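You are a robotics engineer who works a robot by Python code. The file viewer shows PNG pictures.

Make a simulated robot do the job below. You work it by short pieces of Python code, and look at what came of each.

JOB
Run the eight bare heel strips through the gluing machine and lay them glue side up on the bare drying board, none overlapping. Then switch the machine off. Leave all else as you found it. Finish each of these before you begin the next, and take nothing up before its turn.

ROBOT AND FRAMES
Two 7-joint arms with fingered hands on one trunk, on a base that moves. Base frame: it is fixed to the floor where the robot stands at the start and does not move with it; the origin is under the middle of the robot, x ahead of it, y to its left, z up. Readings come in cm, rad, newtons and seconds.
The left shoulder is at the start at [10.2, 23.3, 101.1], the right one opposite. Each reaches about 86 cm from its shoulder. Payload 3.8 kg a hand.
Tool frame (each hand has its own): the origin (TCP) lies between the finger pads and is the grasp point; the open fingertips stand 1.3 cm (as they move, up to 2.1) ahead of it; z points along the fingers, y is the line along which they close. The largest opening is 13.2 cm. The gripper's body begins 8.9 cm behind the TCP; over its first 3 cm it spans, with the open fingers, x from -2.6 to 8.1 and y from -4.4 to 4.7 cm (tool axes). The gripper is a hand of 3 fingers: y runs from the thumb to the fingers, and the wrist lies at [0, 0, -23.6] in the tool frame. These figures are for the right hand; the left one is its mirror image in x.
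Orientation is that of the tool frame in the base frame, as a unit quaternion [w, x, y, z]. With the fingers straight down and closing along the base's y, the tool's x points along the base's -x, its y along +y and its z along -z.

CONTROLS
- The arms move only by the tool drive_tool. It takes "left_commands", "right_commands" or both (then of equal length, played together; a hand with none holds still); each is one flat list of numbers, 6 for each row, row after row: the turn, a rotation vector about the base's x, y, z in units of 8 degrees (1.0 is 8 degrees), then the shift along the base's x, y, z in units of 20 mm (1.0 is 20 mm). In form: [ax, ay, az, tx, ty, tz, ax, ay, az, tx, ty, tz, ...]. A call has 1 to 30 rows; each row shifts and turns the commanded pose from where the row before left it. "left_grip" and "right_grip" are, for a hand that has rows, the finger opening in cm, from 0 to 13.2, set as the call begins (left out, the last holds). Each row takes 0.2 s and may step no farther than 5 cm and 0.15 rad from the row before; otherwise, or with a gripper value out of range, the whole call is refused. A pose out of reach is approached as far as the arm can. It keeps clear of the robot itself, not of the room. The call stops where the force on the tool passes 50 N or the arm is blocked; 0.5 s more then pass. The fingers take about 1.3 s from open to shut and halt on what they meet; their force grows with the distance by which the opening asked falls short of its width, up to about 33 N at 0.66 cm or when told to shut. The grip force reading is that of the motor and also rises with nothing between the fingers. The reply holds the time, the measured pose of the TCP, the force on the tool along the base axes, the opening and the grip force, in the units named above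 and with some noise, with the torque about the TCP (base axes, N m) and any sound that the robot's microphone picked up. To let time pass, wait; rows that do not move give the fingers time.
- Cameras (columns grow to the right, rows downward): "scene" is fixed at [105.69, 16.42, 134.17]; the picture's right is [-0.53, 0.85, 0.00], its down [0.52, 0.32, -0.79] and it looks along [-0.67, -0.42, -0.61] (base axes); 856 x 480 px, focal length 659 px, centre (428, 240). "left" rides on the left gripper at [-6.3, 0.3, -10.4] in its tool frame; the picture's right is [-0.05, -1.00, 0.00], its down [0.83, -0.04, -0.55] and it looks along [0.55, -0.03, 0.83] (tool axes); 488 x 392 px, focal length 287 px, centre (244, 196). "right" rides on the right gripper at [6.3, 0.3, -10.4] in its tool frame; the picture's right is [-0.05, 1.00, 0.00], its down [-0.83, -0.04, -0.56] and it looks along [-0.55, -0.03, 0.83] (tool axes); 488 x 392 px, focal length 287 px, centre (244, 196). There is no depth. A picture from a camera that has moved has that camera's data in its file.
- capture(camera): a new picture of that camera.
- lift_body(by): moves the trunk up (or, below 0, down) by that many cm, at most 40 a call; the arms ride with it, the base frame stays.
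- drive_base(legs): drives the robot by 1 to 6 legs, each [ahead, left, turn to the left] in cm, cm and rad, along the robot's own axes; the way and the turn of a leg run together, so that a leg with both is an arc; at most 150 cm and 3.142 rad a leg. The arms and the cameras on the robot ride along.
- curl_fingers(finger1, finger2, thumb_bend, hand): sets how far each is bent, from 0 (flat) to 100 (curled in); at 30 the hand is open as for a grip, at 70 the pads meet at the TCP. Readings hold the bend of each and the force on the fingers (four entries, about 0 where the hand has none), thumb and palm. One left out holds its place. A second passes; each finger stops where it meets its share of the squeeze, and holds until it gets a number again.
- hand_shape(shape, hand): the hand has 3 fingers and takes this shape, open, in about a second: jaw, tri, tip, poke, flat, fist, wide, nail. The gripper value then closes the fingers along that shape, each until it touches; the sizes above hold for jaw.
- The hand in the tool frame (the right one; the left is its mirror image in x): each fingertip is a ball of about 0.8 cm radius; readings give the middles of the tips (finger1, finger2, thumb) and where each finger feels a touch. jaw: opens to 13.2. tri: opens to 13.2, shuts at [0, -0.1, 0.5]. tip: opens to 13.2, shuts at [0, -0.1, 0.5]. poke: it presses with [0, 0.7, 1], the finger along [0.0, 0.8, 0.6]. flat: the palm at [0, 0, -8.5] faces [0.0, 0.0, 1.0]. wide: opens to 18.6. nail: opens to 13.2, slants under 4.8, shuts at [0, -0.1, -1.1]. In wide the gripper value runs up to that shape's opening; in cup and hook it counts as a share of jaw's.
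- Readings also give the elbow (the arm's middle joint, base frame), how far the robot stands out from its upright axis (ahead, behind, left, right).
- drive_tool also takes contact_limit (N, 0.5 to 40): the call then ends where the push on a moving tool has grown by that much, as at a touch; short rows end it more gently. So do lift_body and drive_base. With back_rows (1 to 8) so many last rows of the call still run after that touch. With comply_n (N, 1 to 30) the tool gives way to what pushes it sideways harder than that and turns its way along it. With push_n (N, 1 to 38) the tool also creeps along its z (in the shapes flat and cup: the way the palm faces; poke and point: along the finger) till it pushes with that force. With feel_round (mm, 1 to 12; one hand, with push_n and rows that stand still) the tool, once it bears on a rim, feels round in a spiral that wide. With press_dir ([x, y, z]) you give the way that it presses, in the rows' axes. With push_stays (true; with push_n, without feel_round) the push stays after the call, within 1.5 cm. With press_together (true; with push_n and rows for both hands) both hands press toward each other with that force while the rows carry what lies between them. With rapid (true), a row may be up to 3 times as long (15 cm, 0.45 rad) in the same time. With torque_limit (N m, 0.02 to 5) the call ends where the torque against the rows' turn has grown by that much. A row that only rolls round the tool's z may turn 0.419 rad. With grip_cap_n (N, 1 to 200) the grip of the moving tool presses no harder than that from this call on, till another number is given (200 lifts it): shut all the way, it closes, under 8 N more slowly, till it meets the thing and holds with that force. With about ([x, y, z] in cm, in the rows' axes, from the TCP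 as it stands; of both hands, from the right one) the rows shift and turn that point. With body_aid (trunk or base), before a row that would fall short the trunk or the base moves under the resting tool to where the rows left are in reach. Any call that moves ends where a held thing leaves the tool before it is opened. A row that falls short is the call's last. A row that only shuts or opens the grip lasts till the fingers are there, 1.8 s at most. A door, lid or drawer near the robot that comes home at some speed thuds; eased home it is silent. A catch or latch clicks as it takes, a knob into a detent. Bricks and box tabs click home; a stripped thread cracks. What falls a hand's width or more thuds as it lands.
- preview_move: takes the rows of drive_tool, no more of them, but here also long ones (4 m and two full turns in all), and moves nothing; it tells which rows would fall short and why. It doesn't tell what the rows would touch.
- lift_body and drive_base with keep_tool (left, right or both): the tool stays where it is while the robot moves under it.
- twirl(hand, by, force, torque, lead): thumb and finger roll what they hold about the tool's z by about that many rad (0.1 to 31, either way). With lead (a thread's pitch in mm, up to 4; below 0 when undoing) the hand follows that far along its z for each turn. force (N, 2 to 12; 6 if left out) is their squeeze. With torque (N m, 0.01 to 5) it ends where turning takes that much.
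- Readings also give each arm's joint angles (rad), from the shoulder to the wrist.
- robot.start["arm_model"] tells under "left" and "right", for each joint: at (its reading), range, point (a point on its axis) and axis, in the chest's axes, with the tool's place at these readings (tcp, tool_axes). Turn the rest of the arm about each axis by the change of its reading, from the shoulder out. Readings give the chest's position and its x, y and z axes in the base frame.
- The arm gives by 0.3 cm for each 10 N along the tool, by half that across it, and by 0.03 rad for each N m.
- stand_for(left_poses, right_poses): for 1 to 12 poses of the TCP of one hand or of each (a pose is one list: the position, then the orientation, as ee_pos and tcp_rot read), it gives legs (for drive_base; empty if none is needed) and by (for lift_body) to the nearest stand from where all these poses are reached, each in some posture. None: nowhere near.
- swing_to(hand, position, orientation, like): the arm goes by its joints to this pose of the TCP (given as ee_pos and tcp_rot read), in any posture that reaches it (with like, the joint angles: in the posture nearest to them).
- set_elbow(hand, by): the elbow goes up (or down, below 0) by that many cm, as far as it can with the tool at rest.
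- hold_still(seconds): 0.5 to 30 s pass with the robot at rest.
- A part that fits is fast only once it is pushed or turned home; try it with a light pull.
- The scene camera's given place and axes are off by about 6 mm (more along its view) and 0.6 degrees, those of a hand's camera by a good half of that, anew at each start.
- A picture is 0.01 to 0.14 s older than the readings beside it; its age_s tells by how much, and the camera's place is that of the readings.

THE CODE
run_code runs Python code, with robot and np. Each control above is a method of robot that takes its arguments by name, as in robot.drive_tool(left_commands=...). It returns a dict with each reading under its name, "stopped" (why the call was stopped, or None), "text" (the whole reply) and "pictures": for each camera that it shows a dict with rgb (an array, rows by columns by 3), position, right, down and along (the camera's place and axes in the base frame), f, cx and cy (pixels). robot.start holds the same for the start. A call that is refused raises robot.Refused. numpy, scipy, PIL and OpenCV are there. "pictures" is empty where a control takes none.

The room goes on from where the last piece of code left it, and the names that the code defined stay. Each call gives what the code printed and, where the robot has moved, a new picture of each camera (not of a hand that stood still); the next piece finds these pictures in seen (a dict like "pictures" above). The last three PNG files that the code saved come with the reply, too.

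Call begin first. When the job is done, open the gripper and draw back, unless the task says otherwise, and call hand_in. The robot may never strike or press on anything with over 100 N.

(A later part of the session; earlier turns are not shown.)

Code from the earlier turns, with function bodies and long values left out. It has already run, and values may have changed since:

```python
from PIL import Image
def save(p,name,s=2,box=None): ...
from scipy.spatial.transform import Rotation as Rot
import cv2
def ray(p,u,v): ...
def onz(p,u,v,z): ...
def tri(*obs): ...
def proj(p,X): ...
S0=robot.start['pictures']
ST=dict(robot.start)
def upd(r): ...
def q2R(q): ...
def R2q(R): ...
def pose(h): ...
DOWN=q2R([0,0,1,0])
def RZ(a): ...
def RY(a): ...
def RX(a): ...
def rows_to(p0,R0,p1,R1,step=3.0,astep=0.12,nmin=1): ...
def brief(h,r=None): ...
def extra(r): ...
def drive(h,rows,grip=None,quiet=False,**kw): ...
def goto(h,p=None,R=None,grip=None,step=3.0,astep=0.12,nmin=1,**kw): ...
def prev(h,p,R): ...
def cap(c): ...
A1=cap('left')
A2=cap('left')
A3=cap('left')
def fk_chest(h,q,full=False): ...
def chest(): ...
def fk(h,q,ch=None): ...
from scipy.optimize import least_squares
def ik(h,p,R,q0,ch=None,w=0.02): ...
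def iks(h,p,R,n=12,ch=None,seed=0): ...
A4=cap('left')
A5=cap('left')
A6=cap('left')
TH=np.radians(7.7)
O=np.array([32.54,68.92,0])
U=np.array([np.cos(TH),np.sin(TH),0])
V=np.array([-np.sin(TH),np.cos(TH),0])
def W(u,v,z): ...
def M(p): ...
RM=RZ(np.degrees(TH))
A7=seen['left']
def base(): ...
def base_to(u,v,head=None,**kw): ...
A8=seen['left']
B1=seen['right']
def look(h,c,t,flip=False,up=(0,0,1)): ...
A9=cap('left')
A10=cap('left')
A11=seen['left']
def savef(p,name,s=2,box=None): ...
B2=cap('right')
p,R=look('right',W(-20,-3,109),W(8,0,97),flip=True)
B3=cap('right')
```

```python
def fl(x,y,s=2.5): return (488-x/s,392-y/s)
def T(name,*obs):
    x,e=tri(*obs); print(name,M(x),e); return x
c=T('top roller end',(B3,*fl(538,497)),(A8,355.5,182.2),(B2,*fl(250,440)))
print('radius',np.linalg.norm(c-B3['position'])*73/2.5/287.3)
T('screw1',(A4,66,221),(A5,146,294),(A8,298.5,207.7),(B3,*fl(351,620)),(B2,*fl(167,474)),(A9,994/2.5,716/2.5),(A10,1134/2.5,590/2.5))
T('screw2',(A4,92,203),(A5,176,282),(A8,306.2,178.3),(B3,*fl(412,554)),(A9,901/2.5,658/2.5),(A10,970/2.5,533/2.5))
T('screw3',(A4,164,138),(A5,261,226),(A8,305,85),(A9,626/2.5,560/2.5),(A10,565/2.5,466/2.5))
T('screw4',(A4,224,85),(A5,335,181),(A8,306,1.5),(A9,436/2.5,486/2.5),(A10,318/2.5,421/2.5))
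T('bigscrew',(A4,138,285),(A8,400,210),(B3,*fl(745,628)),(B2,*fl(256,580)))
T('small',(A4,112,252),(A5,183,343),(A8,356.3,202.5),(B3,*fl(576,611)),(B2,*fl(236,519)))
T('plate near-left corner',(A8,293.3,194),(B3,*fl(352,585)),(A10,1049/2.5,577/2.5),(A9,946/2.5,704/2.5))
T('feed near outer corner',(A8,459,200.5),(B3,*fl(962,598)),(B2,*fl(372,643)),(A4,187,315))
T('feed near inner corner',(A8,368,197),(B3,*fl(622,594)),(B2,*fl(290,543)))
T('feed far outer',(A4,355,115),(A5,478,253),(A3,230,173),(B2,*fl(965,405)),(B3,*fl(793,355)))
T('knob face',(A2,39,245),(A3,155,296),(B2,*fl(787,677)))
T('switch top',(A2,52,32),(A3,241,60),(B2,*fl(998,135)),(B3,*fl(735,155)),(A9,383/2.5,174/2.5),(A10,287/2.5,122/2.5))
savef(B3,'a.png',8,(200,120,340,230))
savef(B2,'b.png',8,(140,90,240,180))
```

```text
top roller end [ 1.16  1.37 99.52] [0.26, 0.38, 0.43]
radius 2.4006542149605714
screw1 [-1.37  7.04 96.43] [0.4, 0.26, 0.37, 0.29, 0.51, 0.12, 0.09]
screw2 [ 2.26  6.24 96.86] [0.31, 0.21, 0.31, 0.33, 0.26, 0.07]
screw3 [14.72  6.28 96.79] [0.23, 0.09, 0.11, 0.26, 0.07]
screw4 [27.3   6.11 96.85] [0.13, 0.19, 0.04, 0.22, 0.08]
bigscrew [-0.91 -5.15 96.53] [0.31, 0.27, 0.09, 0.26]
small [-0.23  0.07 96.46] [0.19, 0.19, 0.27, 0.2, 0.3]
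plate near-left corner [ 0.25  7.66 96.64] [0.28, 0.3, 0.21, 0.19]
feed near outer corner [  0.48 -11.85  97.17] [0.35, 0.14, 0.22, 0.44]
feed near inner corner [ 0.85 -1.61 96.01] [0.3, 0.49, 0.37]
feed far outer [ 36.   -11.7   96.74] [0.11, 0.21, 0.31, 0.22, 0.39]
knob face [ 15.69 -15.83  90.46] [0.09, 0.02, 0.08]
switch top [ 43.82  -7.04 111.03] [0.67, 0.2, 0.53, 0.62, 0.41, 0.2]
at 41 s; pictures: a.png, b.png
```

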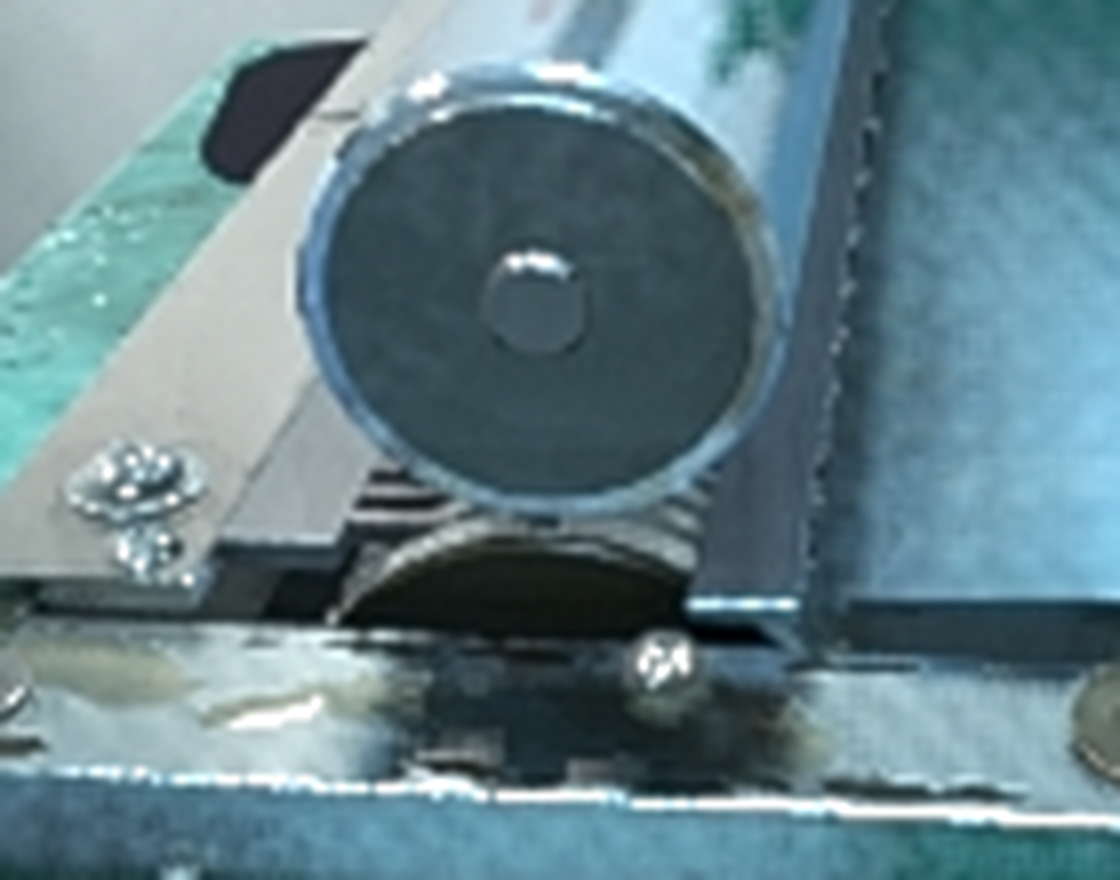

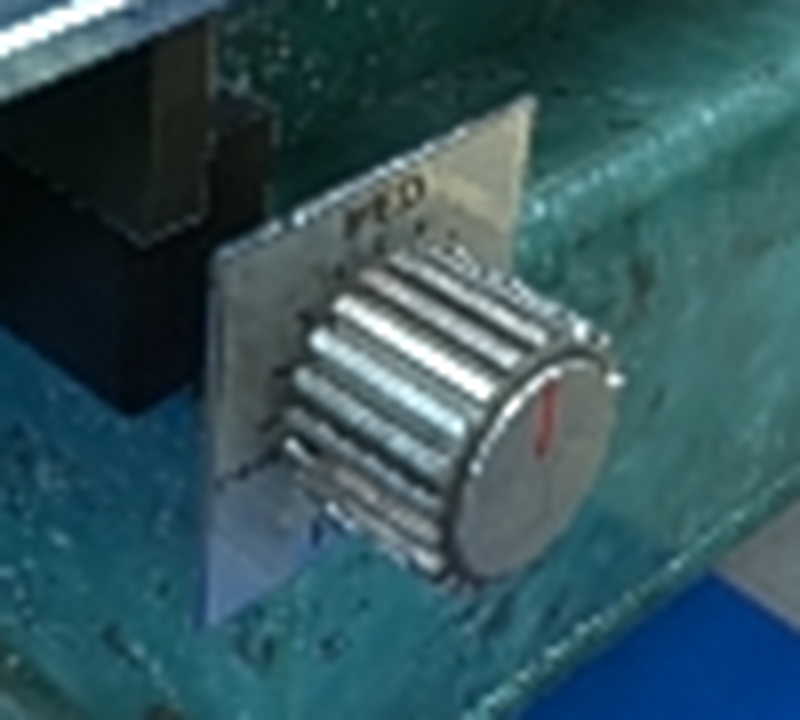

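```python
PICS=[]
def snap(h):
    p=cap(h); p=dict(p); p['hand']=h; PICS.append(p); return p
r=goto('right',W(-8,-10,112),RM*RY(-15)*DOWN)
r=goto('right',W(2,-36,103),RM*RY(-5)*DOWN)
B4=snap('right'); savef(B4,'a.png',2.5)
r=goto('right',W(14,-32,96),RM*RY(15)*DOWN)
B5=snap('right'); savef(B5,'b.png',2.5)
print(ST['right_joint angles'],M(ST['right_elbow']))
```

```text
>> right joints allow a turn about the tool's z of: [2.793, -3.142]
right t 42.6 pos [ 26.03  57.8  111.88] z [ 0.26  0.04 -0.96] y [-0.14  0.99  0.  ] F [0.0, 0.2, -0.4] gap 18.58 gF 0.1 stop None
   >> right joints allow a turn about the tool's z of: [3.491, -2.443]
right t 45.1 pos [ 39.45  33.4  103.08] z [ 0.08  0.02 -1.  ] y [-0.13  0.99  0.01] F [0.8, 0.4, -0.3] gap 18.58 gF 0.1 stop None
   >> right joints allow a turn about the tool's z of: [4.014, -1.92]
right t 46.5 pos [50.64 39.31 96.25] z [-0.26 -0.04 -0.97] y [-0.14  0.99 -0.01] F [-0.5, 0.4, -0.2] gap 18.58 gF 0.0 stop None
[1.728, 0.628, -1.243, 0.773, 1.691, -1.833, -1.044] [ -7.45 -43.95 117.97]
at 46 s; pictures: scene, right, a.png, b.png
```

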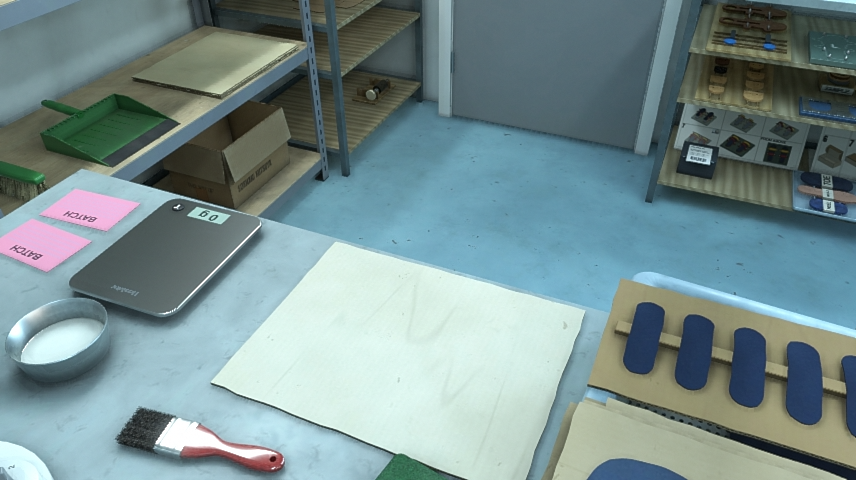

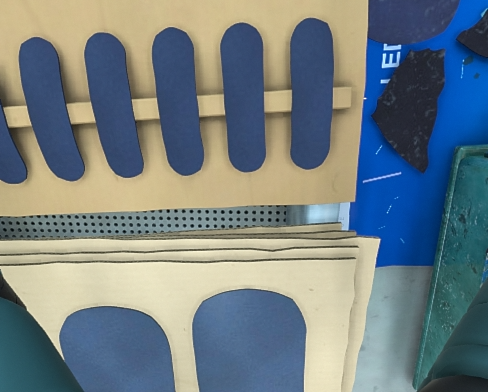

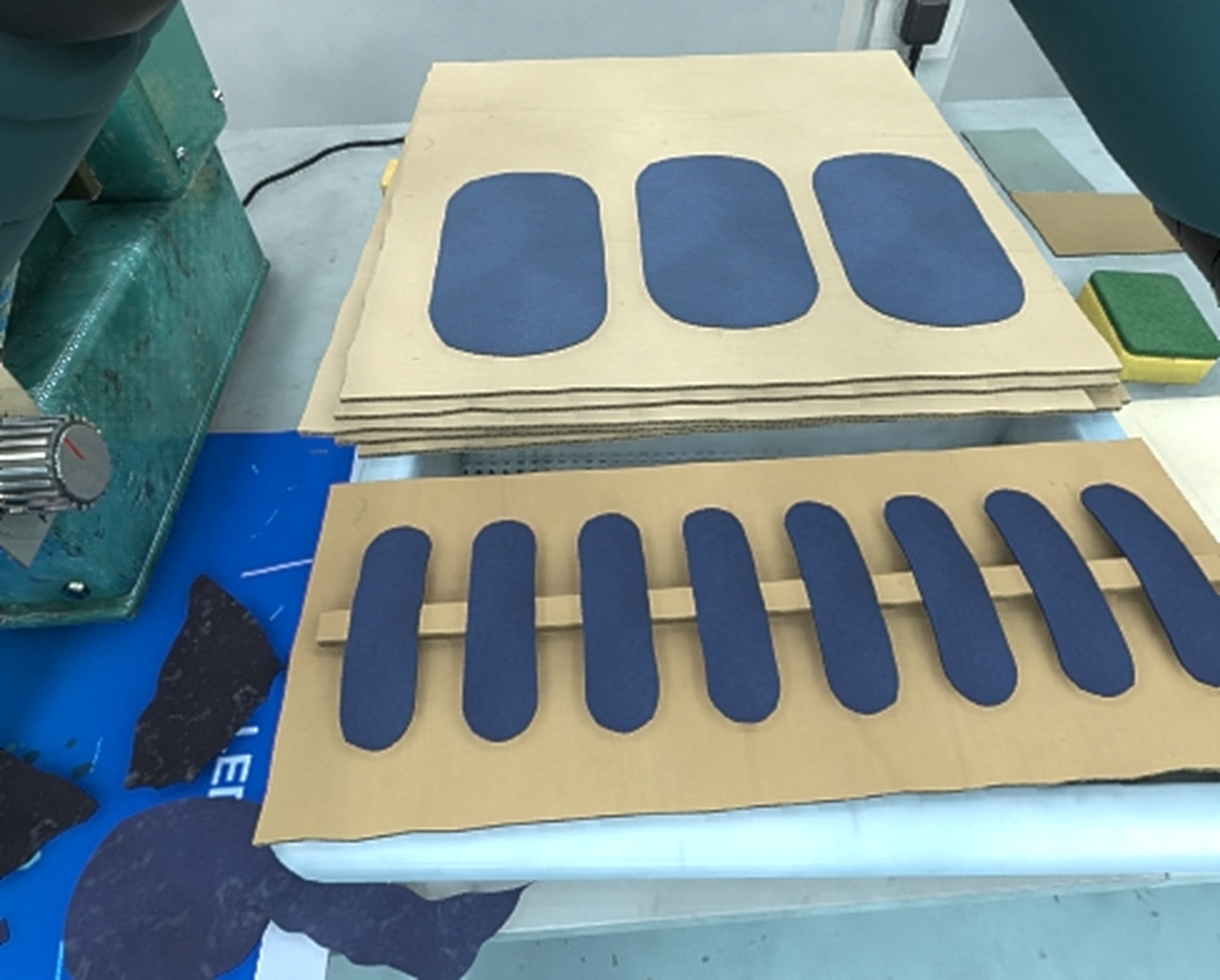

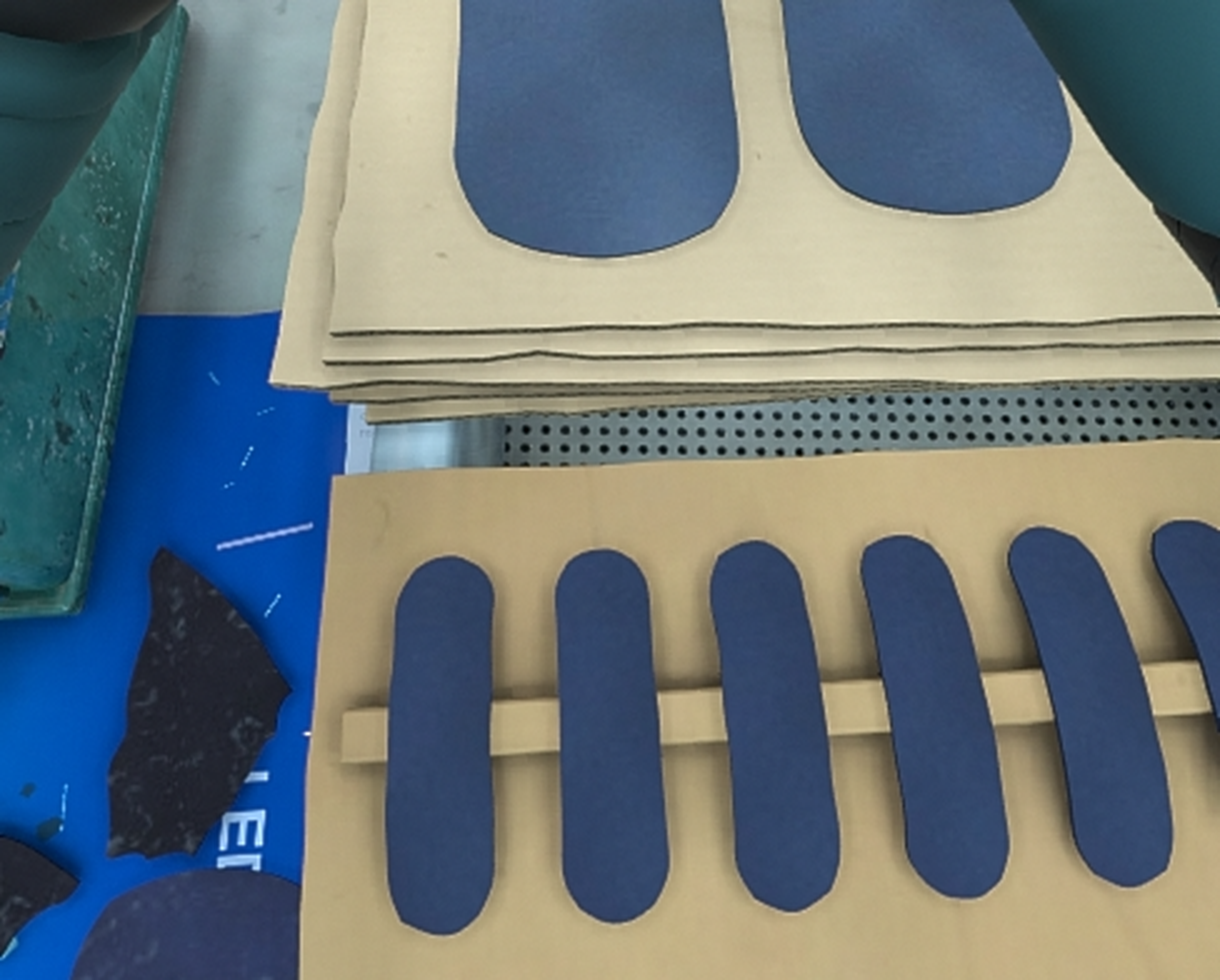

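```python
for (u,v,z,yaw,pit) in [(6,-30,100,45,5),(10,-34,100,88,10),(8,-30,101,120,0),(4,-30,102,20,0),(6,-28,102,-35,0)]:
    r=goto('right',W(u,v,z),RM*RZ(yaw)*RY(pit)*DOWN)
    upd(robot.hold_still(seconds=0.5)); snap('right')
    print(ST['right_joint angles'],M(ST['right_elbow']))
def sheet(ps,name,cols=3,s=1.0):
    ims=[np.asarray(p['rgb']) for p in ps]
    while len(ims)%cols: ims.append(np.zeros_like(ims[0]))
    a=np.vstack([np.hstack(ims[i:i+cols]) for i in range(0,len(ims),cols)])
    im=Image.fromarray(a.astype(np.uint8)); im.resize((int(im.width*s),int(im.height*s)),Image.LANCZOS).save(name)
sheet(PICS[2:],'a.png')
```

```text
>> right joints allow a turn about the tool's z of: [4.363, -1.571]
right t 48.4 pos [42.54 39.98 99.93] z [-0.05 -0.07 -1.  ] y [-0.79  0.61 -0.  ] F [-0.7, -0.7, -0.2] gap 18.58 gF 0.0 stop None
[1.693, 0.92, -1.18, 1.569, 1.672, -1.74, -1.319] [-10.26 -52.41 120.43]
   >> right joints allow a turn about the tool's z of: [5.236, -0.698]
right t 50.7 pos [ 46.97  36.53 100.03] z [ 0.02 -0.18 -0.98] y [-0.99 -0.1  -0.  ] F [-0.1, -0.1, -0.8] gap 18.58 gF 0.1 stop None
[1.709, 0.899, -1.21, 1.445, 1.545, -1.792, -2.192] [-10.02 -51.62 120.83]
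   >> right joints allow a turn about the tool's z of: [5.585, -0.175]
right t 52.5 pos [ 44.55  40.28 100.95] z [ 0.  0. -1.] y [-0.79 -0.62 -0.  ] F [-0.1, 0.4, 0.4] gap 18.58 gF 0.1 stop None
[1.681, 0.937, -1.129, 1.55, 1.642, -1.702, -2.676] [-10.56 -53.13 120.58]
   >> right joints allow a turn about the tool's z of: [3.84, -2.094]
right t 56.5 pos [ 40.53  39.7  101.86] z [-0. -0. -1.] y [-0.47  0.88 -0.  ] F [0.9, 0.4, 0.1] gap 18.58 gF 0.0 stop None
[1.719, 1.028, -1.173, 1.735, 1.719, -1.669, -0.815] [-12.15 -55.16 122.31]
   >> right joints allow a turn about the tool's z of: [2.967, -3.142]
right t 59.1 pos [ 42.12  41.88 102.26] z [ 0. -0. -1.] y [0.46 0.89 0.  ] F [0.1, 0.6, 0.1] gap 18.58 gF 0.0 stop None
[1.761, 0.951, -1.216, 1.627, 1.717, -1.655, 0.12] [-10.57 -52.87 122.52]
at 60 s; pictures: scene, right, a.png
```

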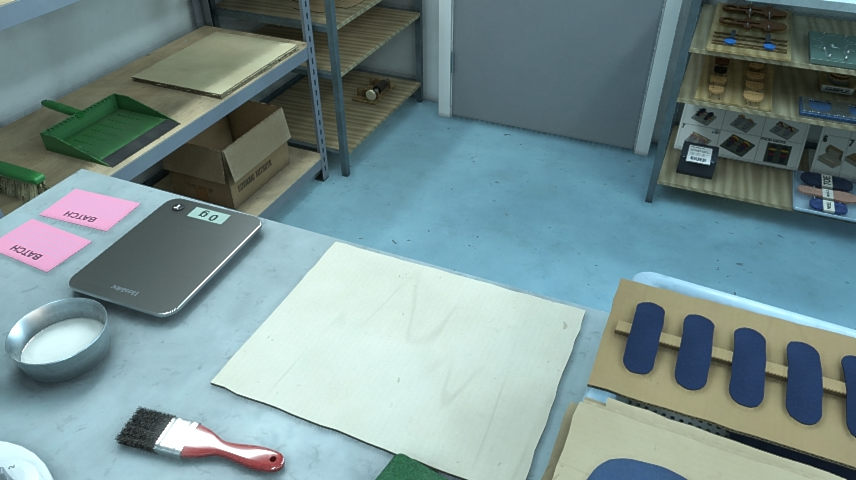

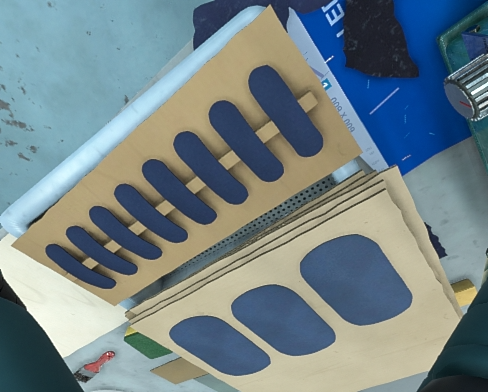

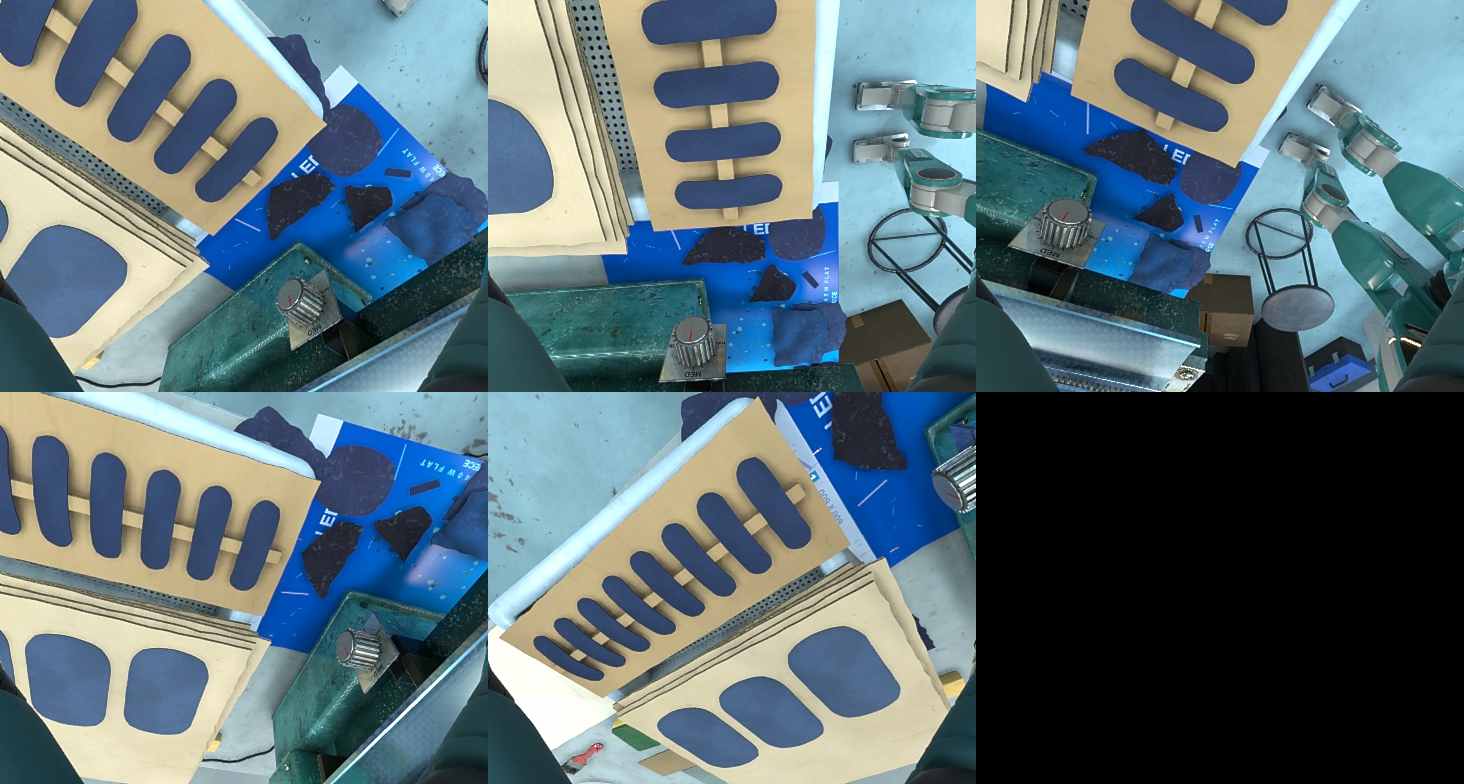

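```python
def tag(p,h): p=dict(p);p['hand']=h;return p
ALL=[tag(p,'left') for p in (S0['left'],A1,A2,A3,A4,A5,A6,A7,A8,A9,A10,A11)]+[tag(p,'right') for p in (S0['right'],B1,B2,B3)]+PICS
sift=cv2.SIFT_create(contrastThreshold=0.02)
def feats(p):
    g=cv2.cvtColor(np.asarray(p['rgb']).astype(np.uint8),cv2.COLOR_RGB2GRAY)
    k,d=sift.detectAndCompute(g,None)
    return np.array([x.pt for x in k])+0.25,d
FE=[feats(p) for p in ALL]
COR={'left':np.zeros(6),'right':np.zeros(6),'scene':np.zeros(6)}
def camRt(p,c=None):
    c=COR[p['hand']] if c is None else c[p['hand']]
    R=np.array([p['right'],p['down'],p['along']]).T
    return R@Rot.from_rotvec(c[3:]).as_matrix(),np.array(p['position'])+R@c[:3]
def epi(pa,pb,xa,xb,c=None):
    Ra,ta=camRt(pa,c);Rb,tb=camRt(pb,c)
    da=np.c_[(xa-[pa['cx'],pa['cy']])/pa['f'],np.ones(len(xa))]@Ra.T
    db=np.c_[(xb-[pb['cx'],pb['cy']])/pb['f'],np.ones(len(xb))]@Rb.T
    t=tb-ta
    na=np.cross(t,db)@Ra;nb=np.cross(t,da)@Rb
    e=np.einsum('ij,ij->i',np.cross(t,da),db)
    return e/np.sqrt((na[:,:2]**2).sum(1)+(nb[:,:2]**2).sum(1))*pa['f']
bf=cv2.BFMatcher()
def matchall():
    MT=[]
    for i in range(len(ALL)):
        for j in range(i+1,len(ALL)):
            if np.linalg.norm(ALL[i]['position']-ALL[j]['position'])<3: continue
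            m=[a for a,b in bf.knnMatch(FE[i][1],FE[j][1],k=2) if a.distance<0.7*b.distance]
            if len(m)<6: continue
            xa=FE[i][0][[a.queryIdx for a in m]];xb=FE[j][0][[a.trainIdx for a in m]]
            ok=(np.abs(epi(ALL[i],ALL[j],xa,xb))<6)&(np.linalg.norm(xa-xb,axis=1)>4)
            if ok.sum()>=6: MT.append((i,j,xa[ok],xb[ok]))
    return MT
MT=matchall()
print(len(MT),sum(len(m[2]) for m in MT))
def fitcal():
    def res(x):
        c={'left':x[:6],'right':x[6:12]}
        return np.r_[np.concatenate([epi(ALL[i],ALL[j],a,b,c) for i,j,a,b in MT]),x[:3]/0.3,x[3:6]/0.006,x[6:9]/0.3,x[9:12]/0.006]
    print('before',np.median(np.abs(res(np.zeros(12)))))
    s=least_squares(res,np.zeros(12),loss='soft_l1',f_scale=0.5,x_scale=[1,1,1,.02,.02,.02]*2)
    print('after',np.median(np.abs(s.fun)),s.x[:3],np.degrees(s.x[3:6]),s.x[6:9],np.degrees(s.x[9:12]))
    print('sd',np.sqrt(np.diag(np.linalg.inv(s.jac.T@s.jac)))*0.5*np.array([1,1,1,57,57,57]*2))
    return s.x
x=fitcal()
```

```text
77 2052
before 1.2289828606529567
after 0.5243560957530056 [ 0.07 -0.01  0.16] [ 0.2  -0.65 -0.66] [-0.09 -0.02  0.83] [-0.23  0.04  0.14]
sd [0.03 0.03 0.03 0.03 0.02 0.02 0.02 0.02 0.02 0.03 0.02 0.02]
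at 60 s; pictures: none, as the robot has not moved
```

```python
def und(p,x,k):
    n=(np.atleast_2d(x)-[p['cx'],p['cy']])/p['f']
    r2=(n**2).sum(1,keepdims=True)
    return n*(1+k[0]+k[1]*r2)*p['f']+[p['cx'],p['cy']]
def fit2(mask):
    def res(x,split=False):
        x=x*mask
        c={'left':x[:6],'right':x[6:12]};K={'left':x[12:14],'right':x[14:16]}
        L=[epi(ALL[i],ALL[j],und(ALL[i],a,K[ALL[i]['hand']]),und(ALL[j],b,K[ALL[j]['hand']]),c) for i,j,a,b in MT]
        if split: return L
        return np.r_[np.concatenate(L),x[:3]/0.3,x[3:6]/0.006,x[6:9]/0.3,x[9:12]/0.006]
    s=least_squares(res,np.zeros(16),loss='soft_l1',f_scale=0.5,x_scale=[1,1,1,.02,.02,.02]*2+[.02]*4)
    print('after',np.median(np.abs(s.fun)),s.x[:3],np.degrees(s.x[3:6]),s.x[6:9],np.degrees(s.x[9:12]),np.round(s.x[12:]*100,2))
    return s.x*mask,res(s.x,True)
x2,L=fit2(np.ones(16))
x3,L=fit2(np.r_[np.ones(12),0,1,0,1])
print([(m[0],m[1],len(l),round(float(np.median(l)),2)) for m,l in zip(MT,L)])
```

```text
after 0.5362739142665744 [0.07 0.   0.22] [ 0.22 -0.63 -0.66] [-0.09 -0.01  0.8 ] [-0.22  0.04  0.15] [ 0.4  -0.55 -0.13  0.14]
after 0.5273024941820887 [ 0.09 -0.03  0.06] [ 0.18 -0.66 -0.66] [-0.09 -0.02  0.84] [-0.23  0.04  0.15] [-1.21 -0.52  0.    0.07]
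[(1, 2, 55, -0.02), (1, 22, 7, -0.53), (2, 3, 16, -0.13), (2, 7, 12, -0.26), (2, 13, 17, -0.03), (2, 16, 10, -0.91), (2, 18, 10, -1.9), (2, 19, 14, -0.26), (2, 20, 10, -1.8), (2, 21, 8, -1.63), (2, 22, 14, -0.96), (3, 4, 10, -0.25), (3, 5, 7, -0.44), (3, 7, 7, -0.31), (3, 13, 6, -0.33), (3, 17, 10, -0.19), (3, 18, 15, -1.04), (3, 19, 14, 0.01), (3, 20, 10, 0.19), (3, 21, 10, -0.39), (4, 5, 40, 0.1), (4, 6, 12, 0.26), (4, 8, 11, -1.67), (4, 14, 7, 0.62), (4, 15, 7, 0.07), (4, 22, 9, 1.08), (5, 6, 49, 0.04), (5, 8, 18, -0.77), (6, 8, 65, -0.09), (7, 8, 7, -1.51), (7, 12, 6, -0.3), (7, 13, 15, 0.15), (7, 14, 8, -0.84), (7, 16, 18, -0.19), (7, 17, 29, 0.19), (7, 18, 44, -0.14), (7, 19, 22, 0.12), (7, 20, 17, -0.61), (7, 21, 38, -0.17), (7, 22, 29, 0.15), (9, 10, 39, -0.88), (9, 11, 105, 0.8), (9, 19, 6, -0.46), (10, 11, 13, -0.02), (13, 14, 18, -0.19), (13, 16, 87, -0.06), (13, 17, 26, 0.45), (13, 18, 37, 0.5), (13, 19, 11, -0.03), (13, 20, 6, -0.74), (13, 21, 59, 0.38), (13, 22, 17, 0.85), (14, 16, 29, 0.02), (14, 17, 7, -0.25), (14, 18, 33, 0.3), (14, 19, 9, -0.19), (14, 21, 60, -0.4), (14, 22, 6, 0.54), (16, 17, 31, 0.28), (16, 18, 66, 0.28), (16, 19, 19, -0.21), (16, 20, 14, -0.83), (16, 21, 83, 0.37), (16, 22, 28, 0.81), (17, 18, 36, -0.19), (17, 19, 50, 0.41), (17, 20, 24, 1.07), (17, 21, 38, 0.52), (17, 22, 32, -0.38), (18, 19, 57, -0.09), (18, 20, 46, -0.94), (18, 21, 128, 0.68), (18, 22, 38, -0.05), (19, 21, 26, 0.49), (20, 21, 22, -0.24), (20, 22, 6, 0.69), (21, 22, 27, 0.35)]
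at 60 s; pictures: none, as the robot has not moved
```

```python
COR['left']=x[:6].copy();COR['right']=x[6:].copy()
def fix(p,h=None):
    if p.get('fixed'): return p
    q=dict(p); 
    if h: q['hand']=h
    R,t=camRt(q); q['position']=t;q['right'],q['down'],q['along']=R[:,0],R[:,1],R[:,2];q['fixed']=True
    return q
out=[]
for h in ('left','right'):
    p=S0[h];R0=q2R(robot.start[h+'_tcp_rot']);p0=np.array(robot.start[h+'_ee_pos'])
    s=3;im=cv2.resize(np.asarray(p['rgb']).astype(np.uint8),None,fx=s,fy=s,interpolation=cv2.INTER_CUBIC)
    for pp,col in ((p,(255,0,0)),(fix(p,h),(255,255,0))):
        for t in robot.start[h+'_fingertips']:
            X=p0+R0.apply(t)
            d=X-pp['position'];d/=np.linalg.norm(d);a=np.cross(d,[0,0,1]);a/=np.linalg.norm(a);b=np.cross(d,a)
            pts=np.array([proj(pp,X+0.8*(a*np.cos(w)+b*np.sin(w))) for w in np.linspace(0,6.28,40)])
            cv2.polylines(im,[np.round(pts*s).astype(np.int32)],True,col,1)
    out.append(np.hstack([im[300:750,0:400],im[300:750,1064:1464]]))
Image.fromarray(np.vstack(out)).resize((1200,1350)).save('a.png')
```

```text
at 60 s; pictures: a.png
```

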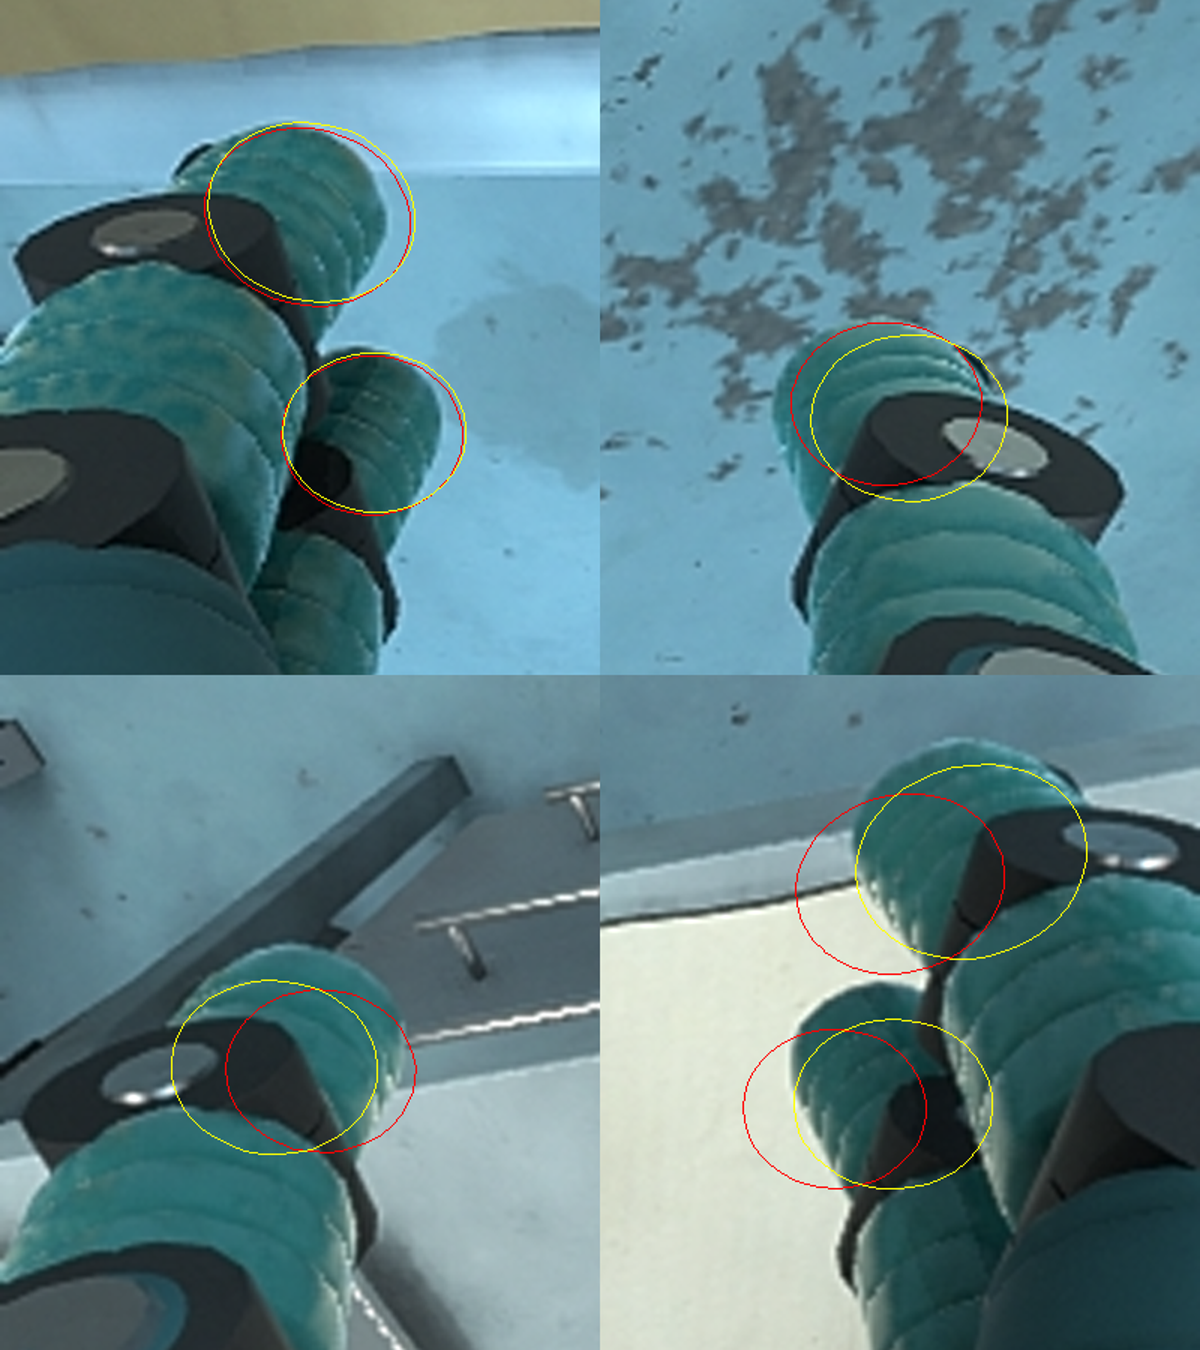

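```python
def cv(x,y,row):
    y=y-675*row
    return ((x/4.5 if x<600 else 1064/3+(x-600)/4.5),100+y/4.5)
TIPS={'left':[[(285,126),(355,150),(386,215),(375,260)],[(365,347),(420,370),(441,415),(430,460)],[(775,410),(795,350),(870,320),(930,333)]],
      'right':[[(853,830),(880,770),(955,738),(1030,755)],[(791,1050),(820,1000),(880,982)],[(305,944),(370,970),(404,1030),(230,970)]]}
def tipres(h,c):
    p=tag(S0[h],h);R,t=camRt(p,c);R0=q2R(robot.start[h+'_tcp_rot']);p0=np.array(robot.start[h+'_ee_pos']);o=[]
    for tp,pts in zip(robot.start[h+'_fingertips'],TIPS[h]):
        X=p0+R0.apply(tp)-t
        for a,b in pts:
            u,v=cv(a,b,h=='right');d=R@np.array([(u-244)/287.3,(v-196)/287.3,1]);d/=np.linalg.norm(d)
            o.append(np.linalg.norm(np.cross(X,d))-0.8)
    return np.array(o)
N=len(ALL)
def res(x):
    c={'left':x[:6],'right':x[6:12]};e=x[12:].reshape(N,6);PP=[]
    for i,p in enumerate(ALL):
        R,t=camRt(p,c);R=Rot.from_rotvec(e[i,3:]).as_matrix()@R
        PP.append(dict(p,position=t+e[i,:3],right=R[:,0],down=R[:,1],along=R[:,2],hand='z'))
    z={'z':np.zeros(6)}
    L=np.concatenate([epi(PP[i],PP[j],a,b,z) for i,j,a,b in MT])/0.4
    L=np.sign(L)*np.sqrt(2*(np.sqrt(1+L**2)-1))
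    return np.r_[L,x[:3]/0.35,x[3:6]/0.006,x[6:9]/0.35,x[9:12]/0.006,(e/np.array([.07,.07,.07,.002,.002,.002])).ravel(),tipres('left',c)/0.1,tipres('right',c)/0.1]
s=least_squares(res,np.r_[x,np.zeros(6*N)],x_scale=[1,1,1,.02,.02,.02]*(2+N),max_nfev=12)
xx=s.x;print(np.median(np.abs(s.fun[:2000]))*0.4,xx[:3],np.degrees(xx[3:6]),xx[6:9],np.degrees(xx[9:12]))
print(s.fun[-23:]*0.1)
e=xx[12:].reshape(N,6);print(np.c_[e[:,:3],np.degrees(e[:,3:])])
```

```text
0.2582239279417731 [0.24 0.05 0.03] [ 0.29 -0.52 -0.31] [0.01 0.16 0.66] [-0.25 -0.3   0.26]
[-0.01 -0.04 -0.11 -0.1   0.06  0.01 -0.08 -0.14  0.07  0.12  0.07  0.05 -0.06  0.04  0.05  0.03  0.    0.14  0.15  0.2   0.22  0.17  0.05]
[[ 0.    0.   -0.   -0.   -0.   -0.  ]
 [ 0.19  0.04  0.09 -0.06  0.07  0.1 ]
 [ 0.02  0.08 -0.16  0.1  -0.21 -0.03]
 [-0.03 -0.07  0.09  0.18  0.   -0.03]
 [-0.02 -0.05  0.04 -0.14 -0.14  0.11]
 [ 0.01  0.02  0.09 -0.12 -0.05 -0.07]
 [-0.02 -0.02  0.05 -0.02 -0.05 -0.01]
 [-0.09  0.08  0.14  0.13 -0.03  0.1 ]
 [ 0.04  0.01 -0.14  0.16  0.17 -0.08]
 [ 0.01  0.09  0.01  0.08 -0.16  0.13]
 [ 0.09 -0.03  0.03 -0.06 -0.01 -0.  ]
 [-0.02 -0.03 -0.02  0.02  0.07 -0.01]
 [-0.01  0.   -0.    0.01  0.04 -0.01]
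 [ 0.07  0.04 -0.    0.03  0.15  0.1 ]
 [-0.07 -0.01  0.05 -0.01  0.03 -0.13]
 [ 0.01 -0.   -0.02  0.05  0.03 -0.07]
 [-0.13  0.    0.04 -0.03  0.02 -0.01]
 [-0.13 -0.02 -0.07  0.01 -0.23 -0.1 ]
 [-0.03 -0.07 -0.01 -0.09  0.04 -0.05]
 [-0.04 -0.13 -0.04 -0.1  -0.06  0.  ]
 [ 0.02  0.03 -0.13 -0.01  0.07  0.16]
 [ 0.07 -0.   -0.02  0.09  0.13  0.07]
 [ 0.05  0.06 -0.01 -0.1  -0.02  0.08]]
at 60 s; pictures: none, as the robot has not moved
```

```python
COR['left']=xx[:6].copy();COR['right']=xx[6:12].copy()
def snap(h):
    p=fix(cap(h),h); PICS.append(p); return p
b4,b5,b6,b7,b8,b9,b10=[fix(p) for p in PICS[:7]]
def segs(p,amin=300):
    a=np.asarray(p['rgb']).astype(float)
    d=cv2.GaussianBlur((a[...,2]-a[...,0]).astype(np.float32),(0,0),0.6)
    D=cv2.resize(d,None,fx=4,fy=4,interpolation=cv2.INTER_CUBIC)
    m=(D>-10).astype(np.uint8)
    cs,_=cv2.findContours(m,cv2.RETR_LIST,cv2.CHAIN_APPROX_NONE)
    return [(c[:,0,:]+0.5)/4 for c in cs if cv2.contourArea(c)>amin*16]
def onzs(p,uv,z):
    d=np.array(p['along'])+np.outer((uv[:,0]-p['cx'])/p['f'],p['right'])+np.outer((uv[:,1]-p['cy'])/p['f'],p['down'])
    X=p['position']+d*((z-p['position'][2])/d[:,2])[:,None]
    D=X-O; return np.c_[D@U,D@V,X[:,2]]
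T('card far-left',(b4,*fl(331,485)),(b5,*fl(332,476)),(b6,210,234),(b7,644-488,231),(b10,849-488,546-392))
T('card near-left',(b4,*fl(253,843)),(b6,325,125),(b7,812-488,217),(b10,760-488,396-392),(b9,321,481-392))
T('batten end top far',(b4,*fl(320,611)),(b5,*fl(343,712)))
for p in (b4,b5,b6,b7,b9,b10):
    print('--')
    for c in segs(p):
        X=onzs(p,c,84.0); ext=X.max(0)-X.min(0)
        if 9<ext[0]<14 and ext[1]<6:
            n=X[X[:,0]<X[:,0].min()+0.4].mean(0);f=X[X[:,0]>X[:,0].max()-0.4].mean(0)
            mid=X[np.abs(X[:,0]-(n[0]+f[0])/2)<0.3]
            print('near',np.r_[X[:,0].min(),n[1]],'far',np.r_[X[:,0].max(),f[1]],'mid v',np.r_[mid[:,1].min(),mid[:,1].max()])
```

```text
card far-left [ 20.2  -22.66  83.57] [0.21, 0.37, 0.21, 0.77, 0.33]
card near-left [  2.76 -22.74  83.75] [0.09, 0.15, 0.07, 0.12, 0.15]
batten end top far [ 11.88 -23.84  84.76] [0.0, 0.0]
--
near [  6.2  -61.19] far [ 17.02 -61.91] mid v [-63.95 -60.8 ]
near [  6.1  -56.67] far [ 17.02 -56.92] mid v [-58.82 -55.7 ]
near [  6.04 -51.68] far [ 16.97 -51.82] mid v [-53.74 -50.58]
near [  6.03 -46.72] far [ 16.96 -46.85] mid v [-48.6  -45.49]
near [  5.97 -41.75] far [ 16.86 -41.75] mid v [-43.45 -40.32]
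near [  5.92 -36.72] far [ 16.89 -36.76] mid v [-38.3  -35.22]
near [  5.91 -31.74] far [ 16.81 -31.65] mid v [-33.16 -30.12]
near [  5.86 -26.78] far [ 16.79 -26.66] mid v [-28.03 -24.94]
--
near [  5.92 -46.83] far [ 16.9  -46.86] mid v [-48.93 -45.71]
near [  5.87 -41.86] far [ 16.8  -41.81] mid v [-43.7 -40.5]
near [  5.8  -36.76] far [ 16.81 -36.79] mid v [-38.5  -35.34]
near [  5.78 -31.73] far [ 16.74 -31.7 ] mid v [-33.32 -30.22]
near [  5.73 -26.71] far [ 16.7  -26.66] mid v [-28.1  -24.97]
--
near [  5.83 -26.66] far [ 16.79 -26.51] mid v [-27.96 -24.85]
near [  5.89 -31.66] far [ 16.82 -31.56] mid v [-33.15 -30.06]
near [  5.92 -36.66] far [ 16.89 -36.64] mid v [-38.31 -35.18]
near [  6.15 -40.93] far [ 16.87 -41.64] mid v [-43.47 -40.31]
--
near [  5.78 -26.53] far [ 16.76 -26.52] mid v [-27.77 -24.63]
near [  5.83 -31.55] far [ 16.78 -31.54] mid v [-32.97 -29.87]
near [  5.83 -36.59] far [ 16.87 -36.63] mid v [-38.13 -35.  ]
near [  5.89 -41.66] far [ 16.83 -41.65] mid v [-42.96 -40.15]
--
near [  5.75 -26.91] far [ 16.68 -26.72] mid v [-28.19 -25.11]
near [  5.79 -31.85] far [ 16.7  -31.72] mid v [-33.36 -30.29]
near [  5.8  -36.85] far [ 16.77 -36.81] mid v [-38.49 -35.39]
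near [  5.85 -41.9 ] far [ 16.75 -41.82] mid v [-43.63 -40.5 ]
near [  5.89 -46.84] far [ 16.83 -46.87] mid v [-48.81 -45.68]
near [  6.35 -50.83] far [ 16.85 -51.73] mid v [-51.78 -50.76]
--
near [  5.99 -61.95] far [ 16.88 -62.16] mid v [-64.55 -61.36]
near [  5.95 -56.99] far [ 16.91 -57.21] mid v [-59.38 -56.2 ]
near [  5.88 -51.91] far [ 16.85 -52.04] mid v [-54.25 -51.03]
near [  5.86 -46.88] far [ 16.82 -47.01] mid v [-49.08 -45.91]
near [  5.81 -41.91] far [ 16.74 -41.95] mid v [-43.9 -40.7]
near [  5.76 -36.79] far [ 16.77 -36.93] mid v [-38.7  -35.57]
near [  5.73 -31.76] far [ 16.71 -31.81] mid v [-33.55 -30.44]
near [  5.69 -26.77] far [ 16.67 -26.77] mid v [-28.33 -25.24]
at 60 s; pictures: none, as the robot has not moved
```

```python
r=goto('right',W(0,-42,112),RM*RY(-10)*DOWN)
a2,a3,a4,a5,a8,a9,a10,a11=[fix(p,'left') for p in (A2,A3,A4,A5,A8,A9,A10,A11)]
b2,b3=fix(B2,'right'),fix(B3,'right')
T('switch top',(a2,52,32),(a3,241,60),(b2,*fl(998,135)),(b3,*fl(735,155)),(a9,383/2.5,174/2.5),(a10,287/2.5,122/2.5))
T('tap end',(a3,187,51),(b2,*fl(865,111)),(b3,*fl(655,132)),(a9,370/2.5,164/2.5),(a10,259/2.5,68/2.5))
T('tap pivot',(a3,162,44),(b2,*fl(792,113)),(b3,*fl(587,132)),(a9,292/2.5,170/2.5),(a10,152/2.5,46/2.5))
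T('tank knob',(b3,*fl(598,10)),(a11,54,81))
T('roller end',(b3,*fl(538,497)),(a8,355.5,182.2),(b2,*fl(250,440)))
T('plate near-left corner',(a8,293.3,194),(b3,*fl(352,585)),(a10,1049/2.5,577/2.5),(a9,946/2.5,704/2.5))
T('screw2',(a4,92,203),(a5,176,282),(a8,306.2,178.3),(b3,*fl(412,554)),(a9,901/2.5,658/2.5),(a10,970/2.5,533/2.5))
T('screw3',(a4,164,138),(a5,261,226),(a8,305,85),(a9,626/2.5,560/2.5),(a10,565/2.5,466/2.5))
T('screw4',(a4,224,85),(a5,335,181),(a8,306,1.5),(a9,436/2.5,486/2.5),(a10,318/2.5,421/2.5))
T('feed near outer corner',(a8,459,200.5),(b3,*fl(962,598)),(b2,*fl(372,643)),(a4,187,315))
T('feed near inner corner',(a8,368,197),(b3,*fl(622,594)),(b2,*fl(290,543)))
T('feed far outer',(a4,355,115),(a5,478,253),(a3,230,173),(b2,*fl(965,405)),(b3,*fl(793,355)))
for tilt in (20,35,50):
    P=[list(W(43.8,-7,110.5))+R2q(RM*RZ(a)*RY(-tilt)*DOWN) for a in (0,-45)]
    r=robot.stand_for(left_poses=P);print(tilt,r['text'])
```

```text
>> right joints allow a turn about the tool's z of: [3.665, -2.269]
right t 61.3 pos [ 38.34  27.11 111.96] z [ 0.18  0.02 -0.98] y [-0.13  0.99 -0.  ] F [0.5, 0.1, 0.1] gap 18.58 gF 0.1 stop None
switch top [ 43.87  -6.86 111.17] [0.34, 0.05, 0.32, 0.16, 0.21, 0.03]
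tap end [ 38.06  -1.07 112.43] [0.35, 0.05, 0.43, 0.28, 0.08]
tap pivot [ 37.97   4.15 112.38] [0.33, 0.21, 0.14, 0.14, 0.1]
tank knob [ 43.18   3.91 121.02] [0.14, 0.14]
roller end [ 1.53  1.37 99.63] [0.19, 0.13, 0.26]
plate near-left corner [ 0.37  7.59 96.82] [0.15, 0.09, 0.18, 0.24]
screw2 [ 2.32  6.22 97.06] [0.24, 0.17, 0.19, 0.04, 0.25, 0.18]
screw3 [14.68  6.43 96.97] [0.19, 0.1, 0.09, 0.23, 0.14]
screw4 [27.23  6.35 97.03] [0.12, 0.18, 0.15, 0.21, 0.17]
feed near outer corner [  0.74 -11.7   97.32] [0.19, 0.13, 0.18, 0.34]
feed near inner corner [ 1.22 -1.54 96.17] [0.36, 0.41, 0.35]
feed far outer [ 35.92 -11.52  96.93] [0.08, 0.09, 0.3, 0.16, 0.1]
20 legs: [[37.5, -15.0, 0.0]]
by: 0.0
35 legs: [[30.0, -7.5, 0.0]]
by: 0.0
50 legs: [[22.5, 0.0, 0.0]]
by: 0.0
at 61 s; pictures: scene, right
```

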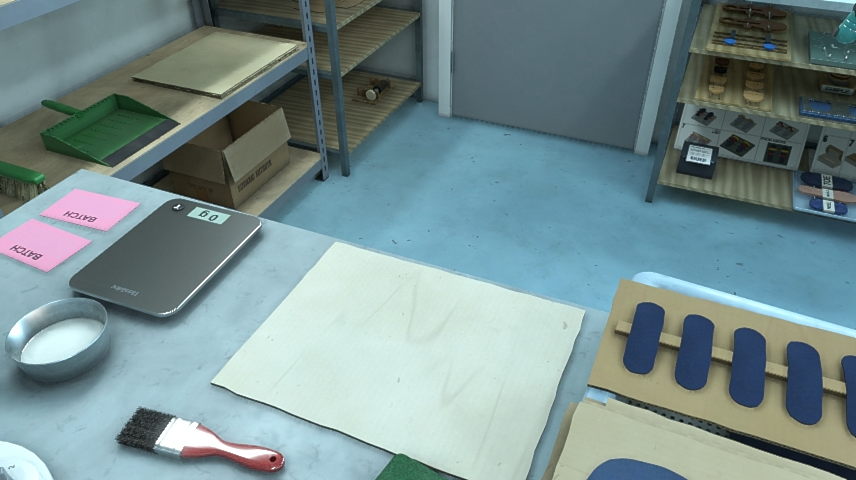

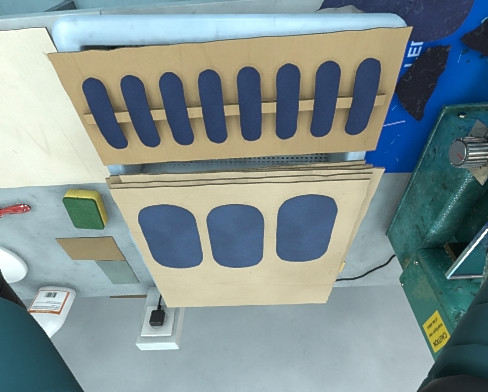

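```python
l0=fix(S0['left'],'left')
print('138',tri((S0['scene'],627,175),(l0,283,297)))
print('lens',tri((S0['scene'],640,147),(l0,293,328)))
print('orange corner',tri((S0['scene'],669,141),(l0,259,320)))
def chest_at(u,v,lift=16,head=None):
    head=TH if head is None else head
    tilt=np.interp(lift,[0,16],[0.5675,0.2268]);fx=np.interp(lift,[0,16],[5.8,0.42])
    Rz=Rot.from_euler('z',head);C=(Rz*Rot.from_euler('y',tilt)).as_matrix()
    return W(u,v,0)+Rz.apply([fx,0,100.17+lift*1.02]),C
for h in ('left','right'):
  for bu,bv,lf in [(-30,-30,16),(-30,-20,16),(-30,-30,8),(-30,0,16),(-30,0,8),(-30,-10,8)]:
    for tilt in (45,60):
        o=[]
        for a in (0,-45):
            R=RM*RZ(a)*RY(-tilt)*DOWN*(RZ(180) if h=='right' else RZ(0))
            s=iks(h,W(43.8,-7,110.3),R,3,chest_at(bu,bv,lf))
            o.append((round(s[0][0],2),round(s[0][1][3],2)) if s else None)
        print(h,bu,bv,lf,tilt,o)
```

```text
138 (array([18.38, -2.25, 81.98]), [0.68, 0.68])
lens (array([22.82, -1.16, 89.3 ]), [0.12, 0.12])
orange corner (array([36.21,  4.15, 97.8 ]), [0.66, 0.66])
left -30 -30 16 45 [(np.float64(0.78), np.float64(1.29)), (np.float64(0.81), np.float64(0.84))]
left -30 -30 16 60 [(np.float64(0.47), np.float64(1.53)), (np.float64(1.02), np.float64(1.06))]
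left -30 -20 16 45 [(np.float64(0.82), np.float64(1.23)), (np.float64(0.91), np.float64(0.94))]
left -30 -20 16 60 [(np.float64(0.42), np.float64(1.47)), (np.float64(1.14), np.float64(1.17))]
left -30 -30 8 45 [(np.float64(0.64), np.float64(1.33)), (np.float64(0.77), np.float64(0.92))]
left -30 -30 8 60 [(np.float64(0.57), np.float64(1.6)), (np.float64(0.95), np.float64(1.16))]
left -30 0 16 45 [(np.float64(0.54), np.float64(0.58)), (np.float64(0.6), np.float64(0.63))]
left -30 0 16 60 [(np.float64(0.41), np.float64(0.99)), (np.float64(0.94), np.float64(1.02))]
left -30 0 8 45 [(np.float64(0.64), np.float64(0.68)), (np.float64(0.71), np.float64(0.74))]
left -30 0 8 60 [(np.float64(0.43), np.float64(1.08)), (np.float64(1.02), np.float64(1.13))]
left -30 -10 8 45 [(np.float64(0.64), np.float64(1.09)), (np.float64(0.81), np.float64(0.97))]
left -30 -10 8 60 [(np.float64(0.46), np.float64(1.38)), (np.float64(1.1), np.float64(1.26))]
right -30 -30 16 45 [None, None]
right -30 -30 16 60 [None, None]
right -30 -20 16 45 [None, None]
right -30 -20 16 60 [(np.float64(0.47), np.float64(0.63)), None]
right -30 -30 8 45 [None, None]
right -30 -30 8 60 [None, None]
right -30 0 16 45 [(np.float64(0.73), np.float64(1.13)), None]
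right -30 0 16 60 [(np.float64(0.42), np.float64(1.38)), None]
right -30 0 8 45 [(np.float64(0.72), np.float64(1.18)), None]
right -30 0 8 60 [(np.float64(0.48), np.float64(1.46)), (np.float64(0.38), np.float64(0.53))]
right -30 -10 8 45 [(np.float64(0.65), np.float64(0.88)), None]
right -30 -10 8 60 [(np.float64(0.43), np.float64(1.22)), None]
at 61 s; pictures: none, as the robot has not moved
```

```python
r=goto('right',W(-8,-42,114),RM*RY(-10)*DOWN)
r=goto('left',W(0,10,124),RM*RY(-55)*DOWN)
print(ST['left_joint angles'],M(ST['left_elbow']))
r=base_to(-31.5,-27)
print(ST['stands out'])
```

```text
>> right joints allow a turn about the tool's z of: [3.491, -2.618]
right t 62.4 pos [ 30.11  26.54 113.96] z [ 0.17  0.03 -0.99] y [-0.13  0.99  0.  ] F [-0.7, 0.7, 0.2] gap 18.58 gF 0.1 stop None
   >> left joints allow a turn about the tool's z of: [2.618, -3.491]
left t 65.5 pos [ 31.51  78.75 124.07] z [ 0.81  0.11 -0.57] y [-0.14  0.99  0.  ] F [-0.3, -0.3, 0.2] gap 18.6 gF 0.1 stop None
[1.553, 1.504, -0.433, 2.375, -1.794, 1.679, -0.368] [-24.74  36.59 125.18]
base [-31.83 -27.12   0.  ] 0.141 stop None t 67.8
[45.5, 28.0, 58.1, 58.4]
at 68 s; pictures: scene, right, left
```

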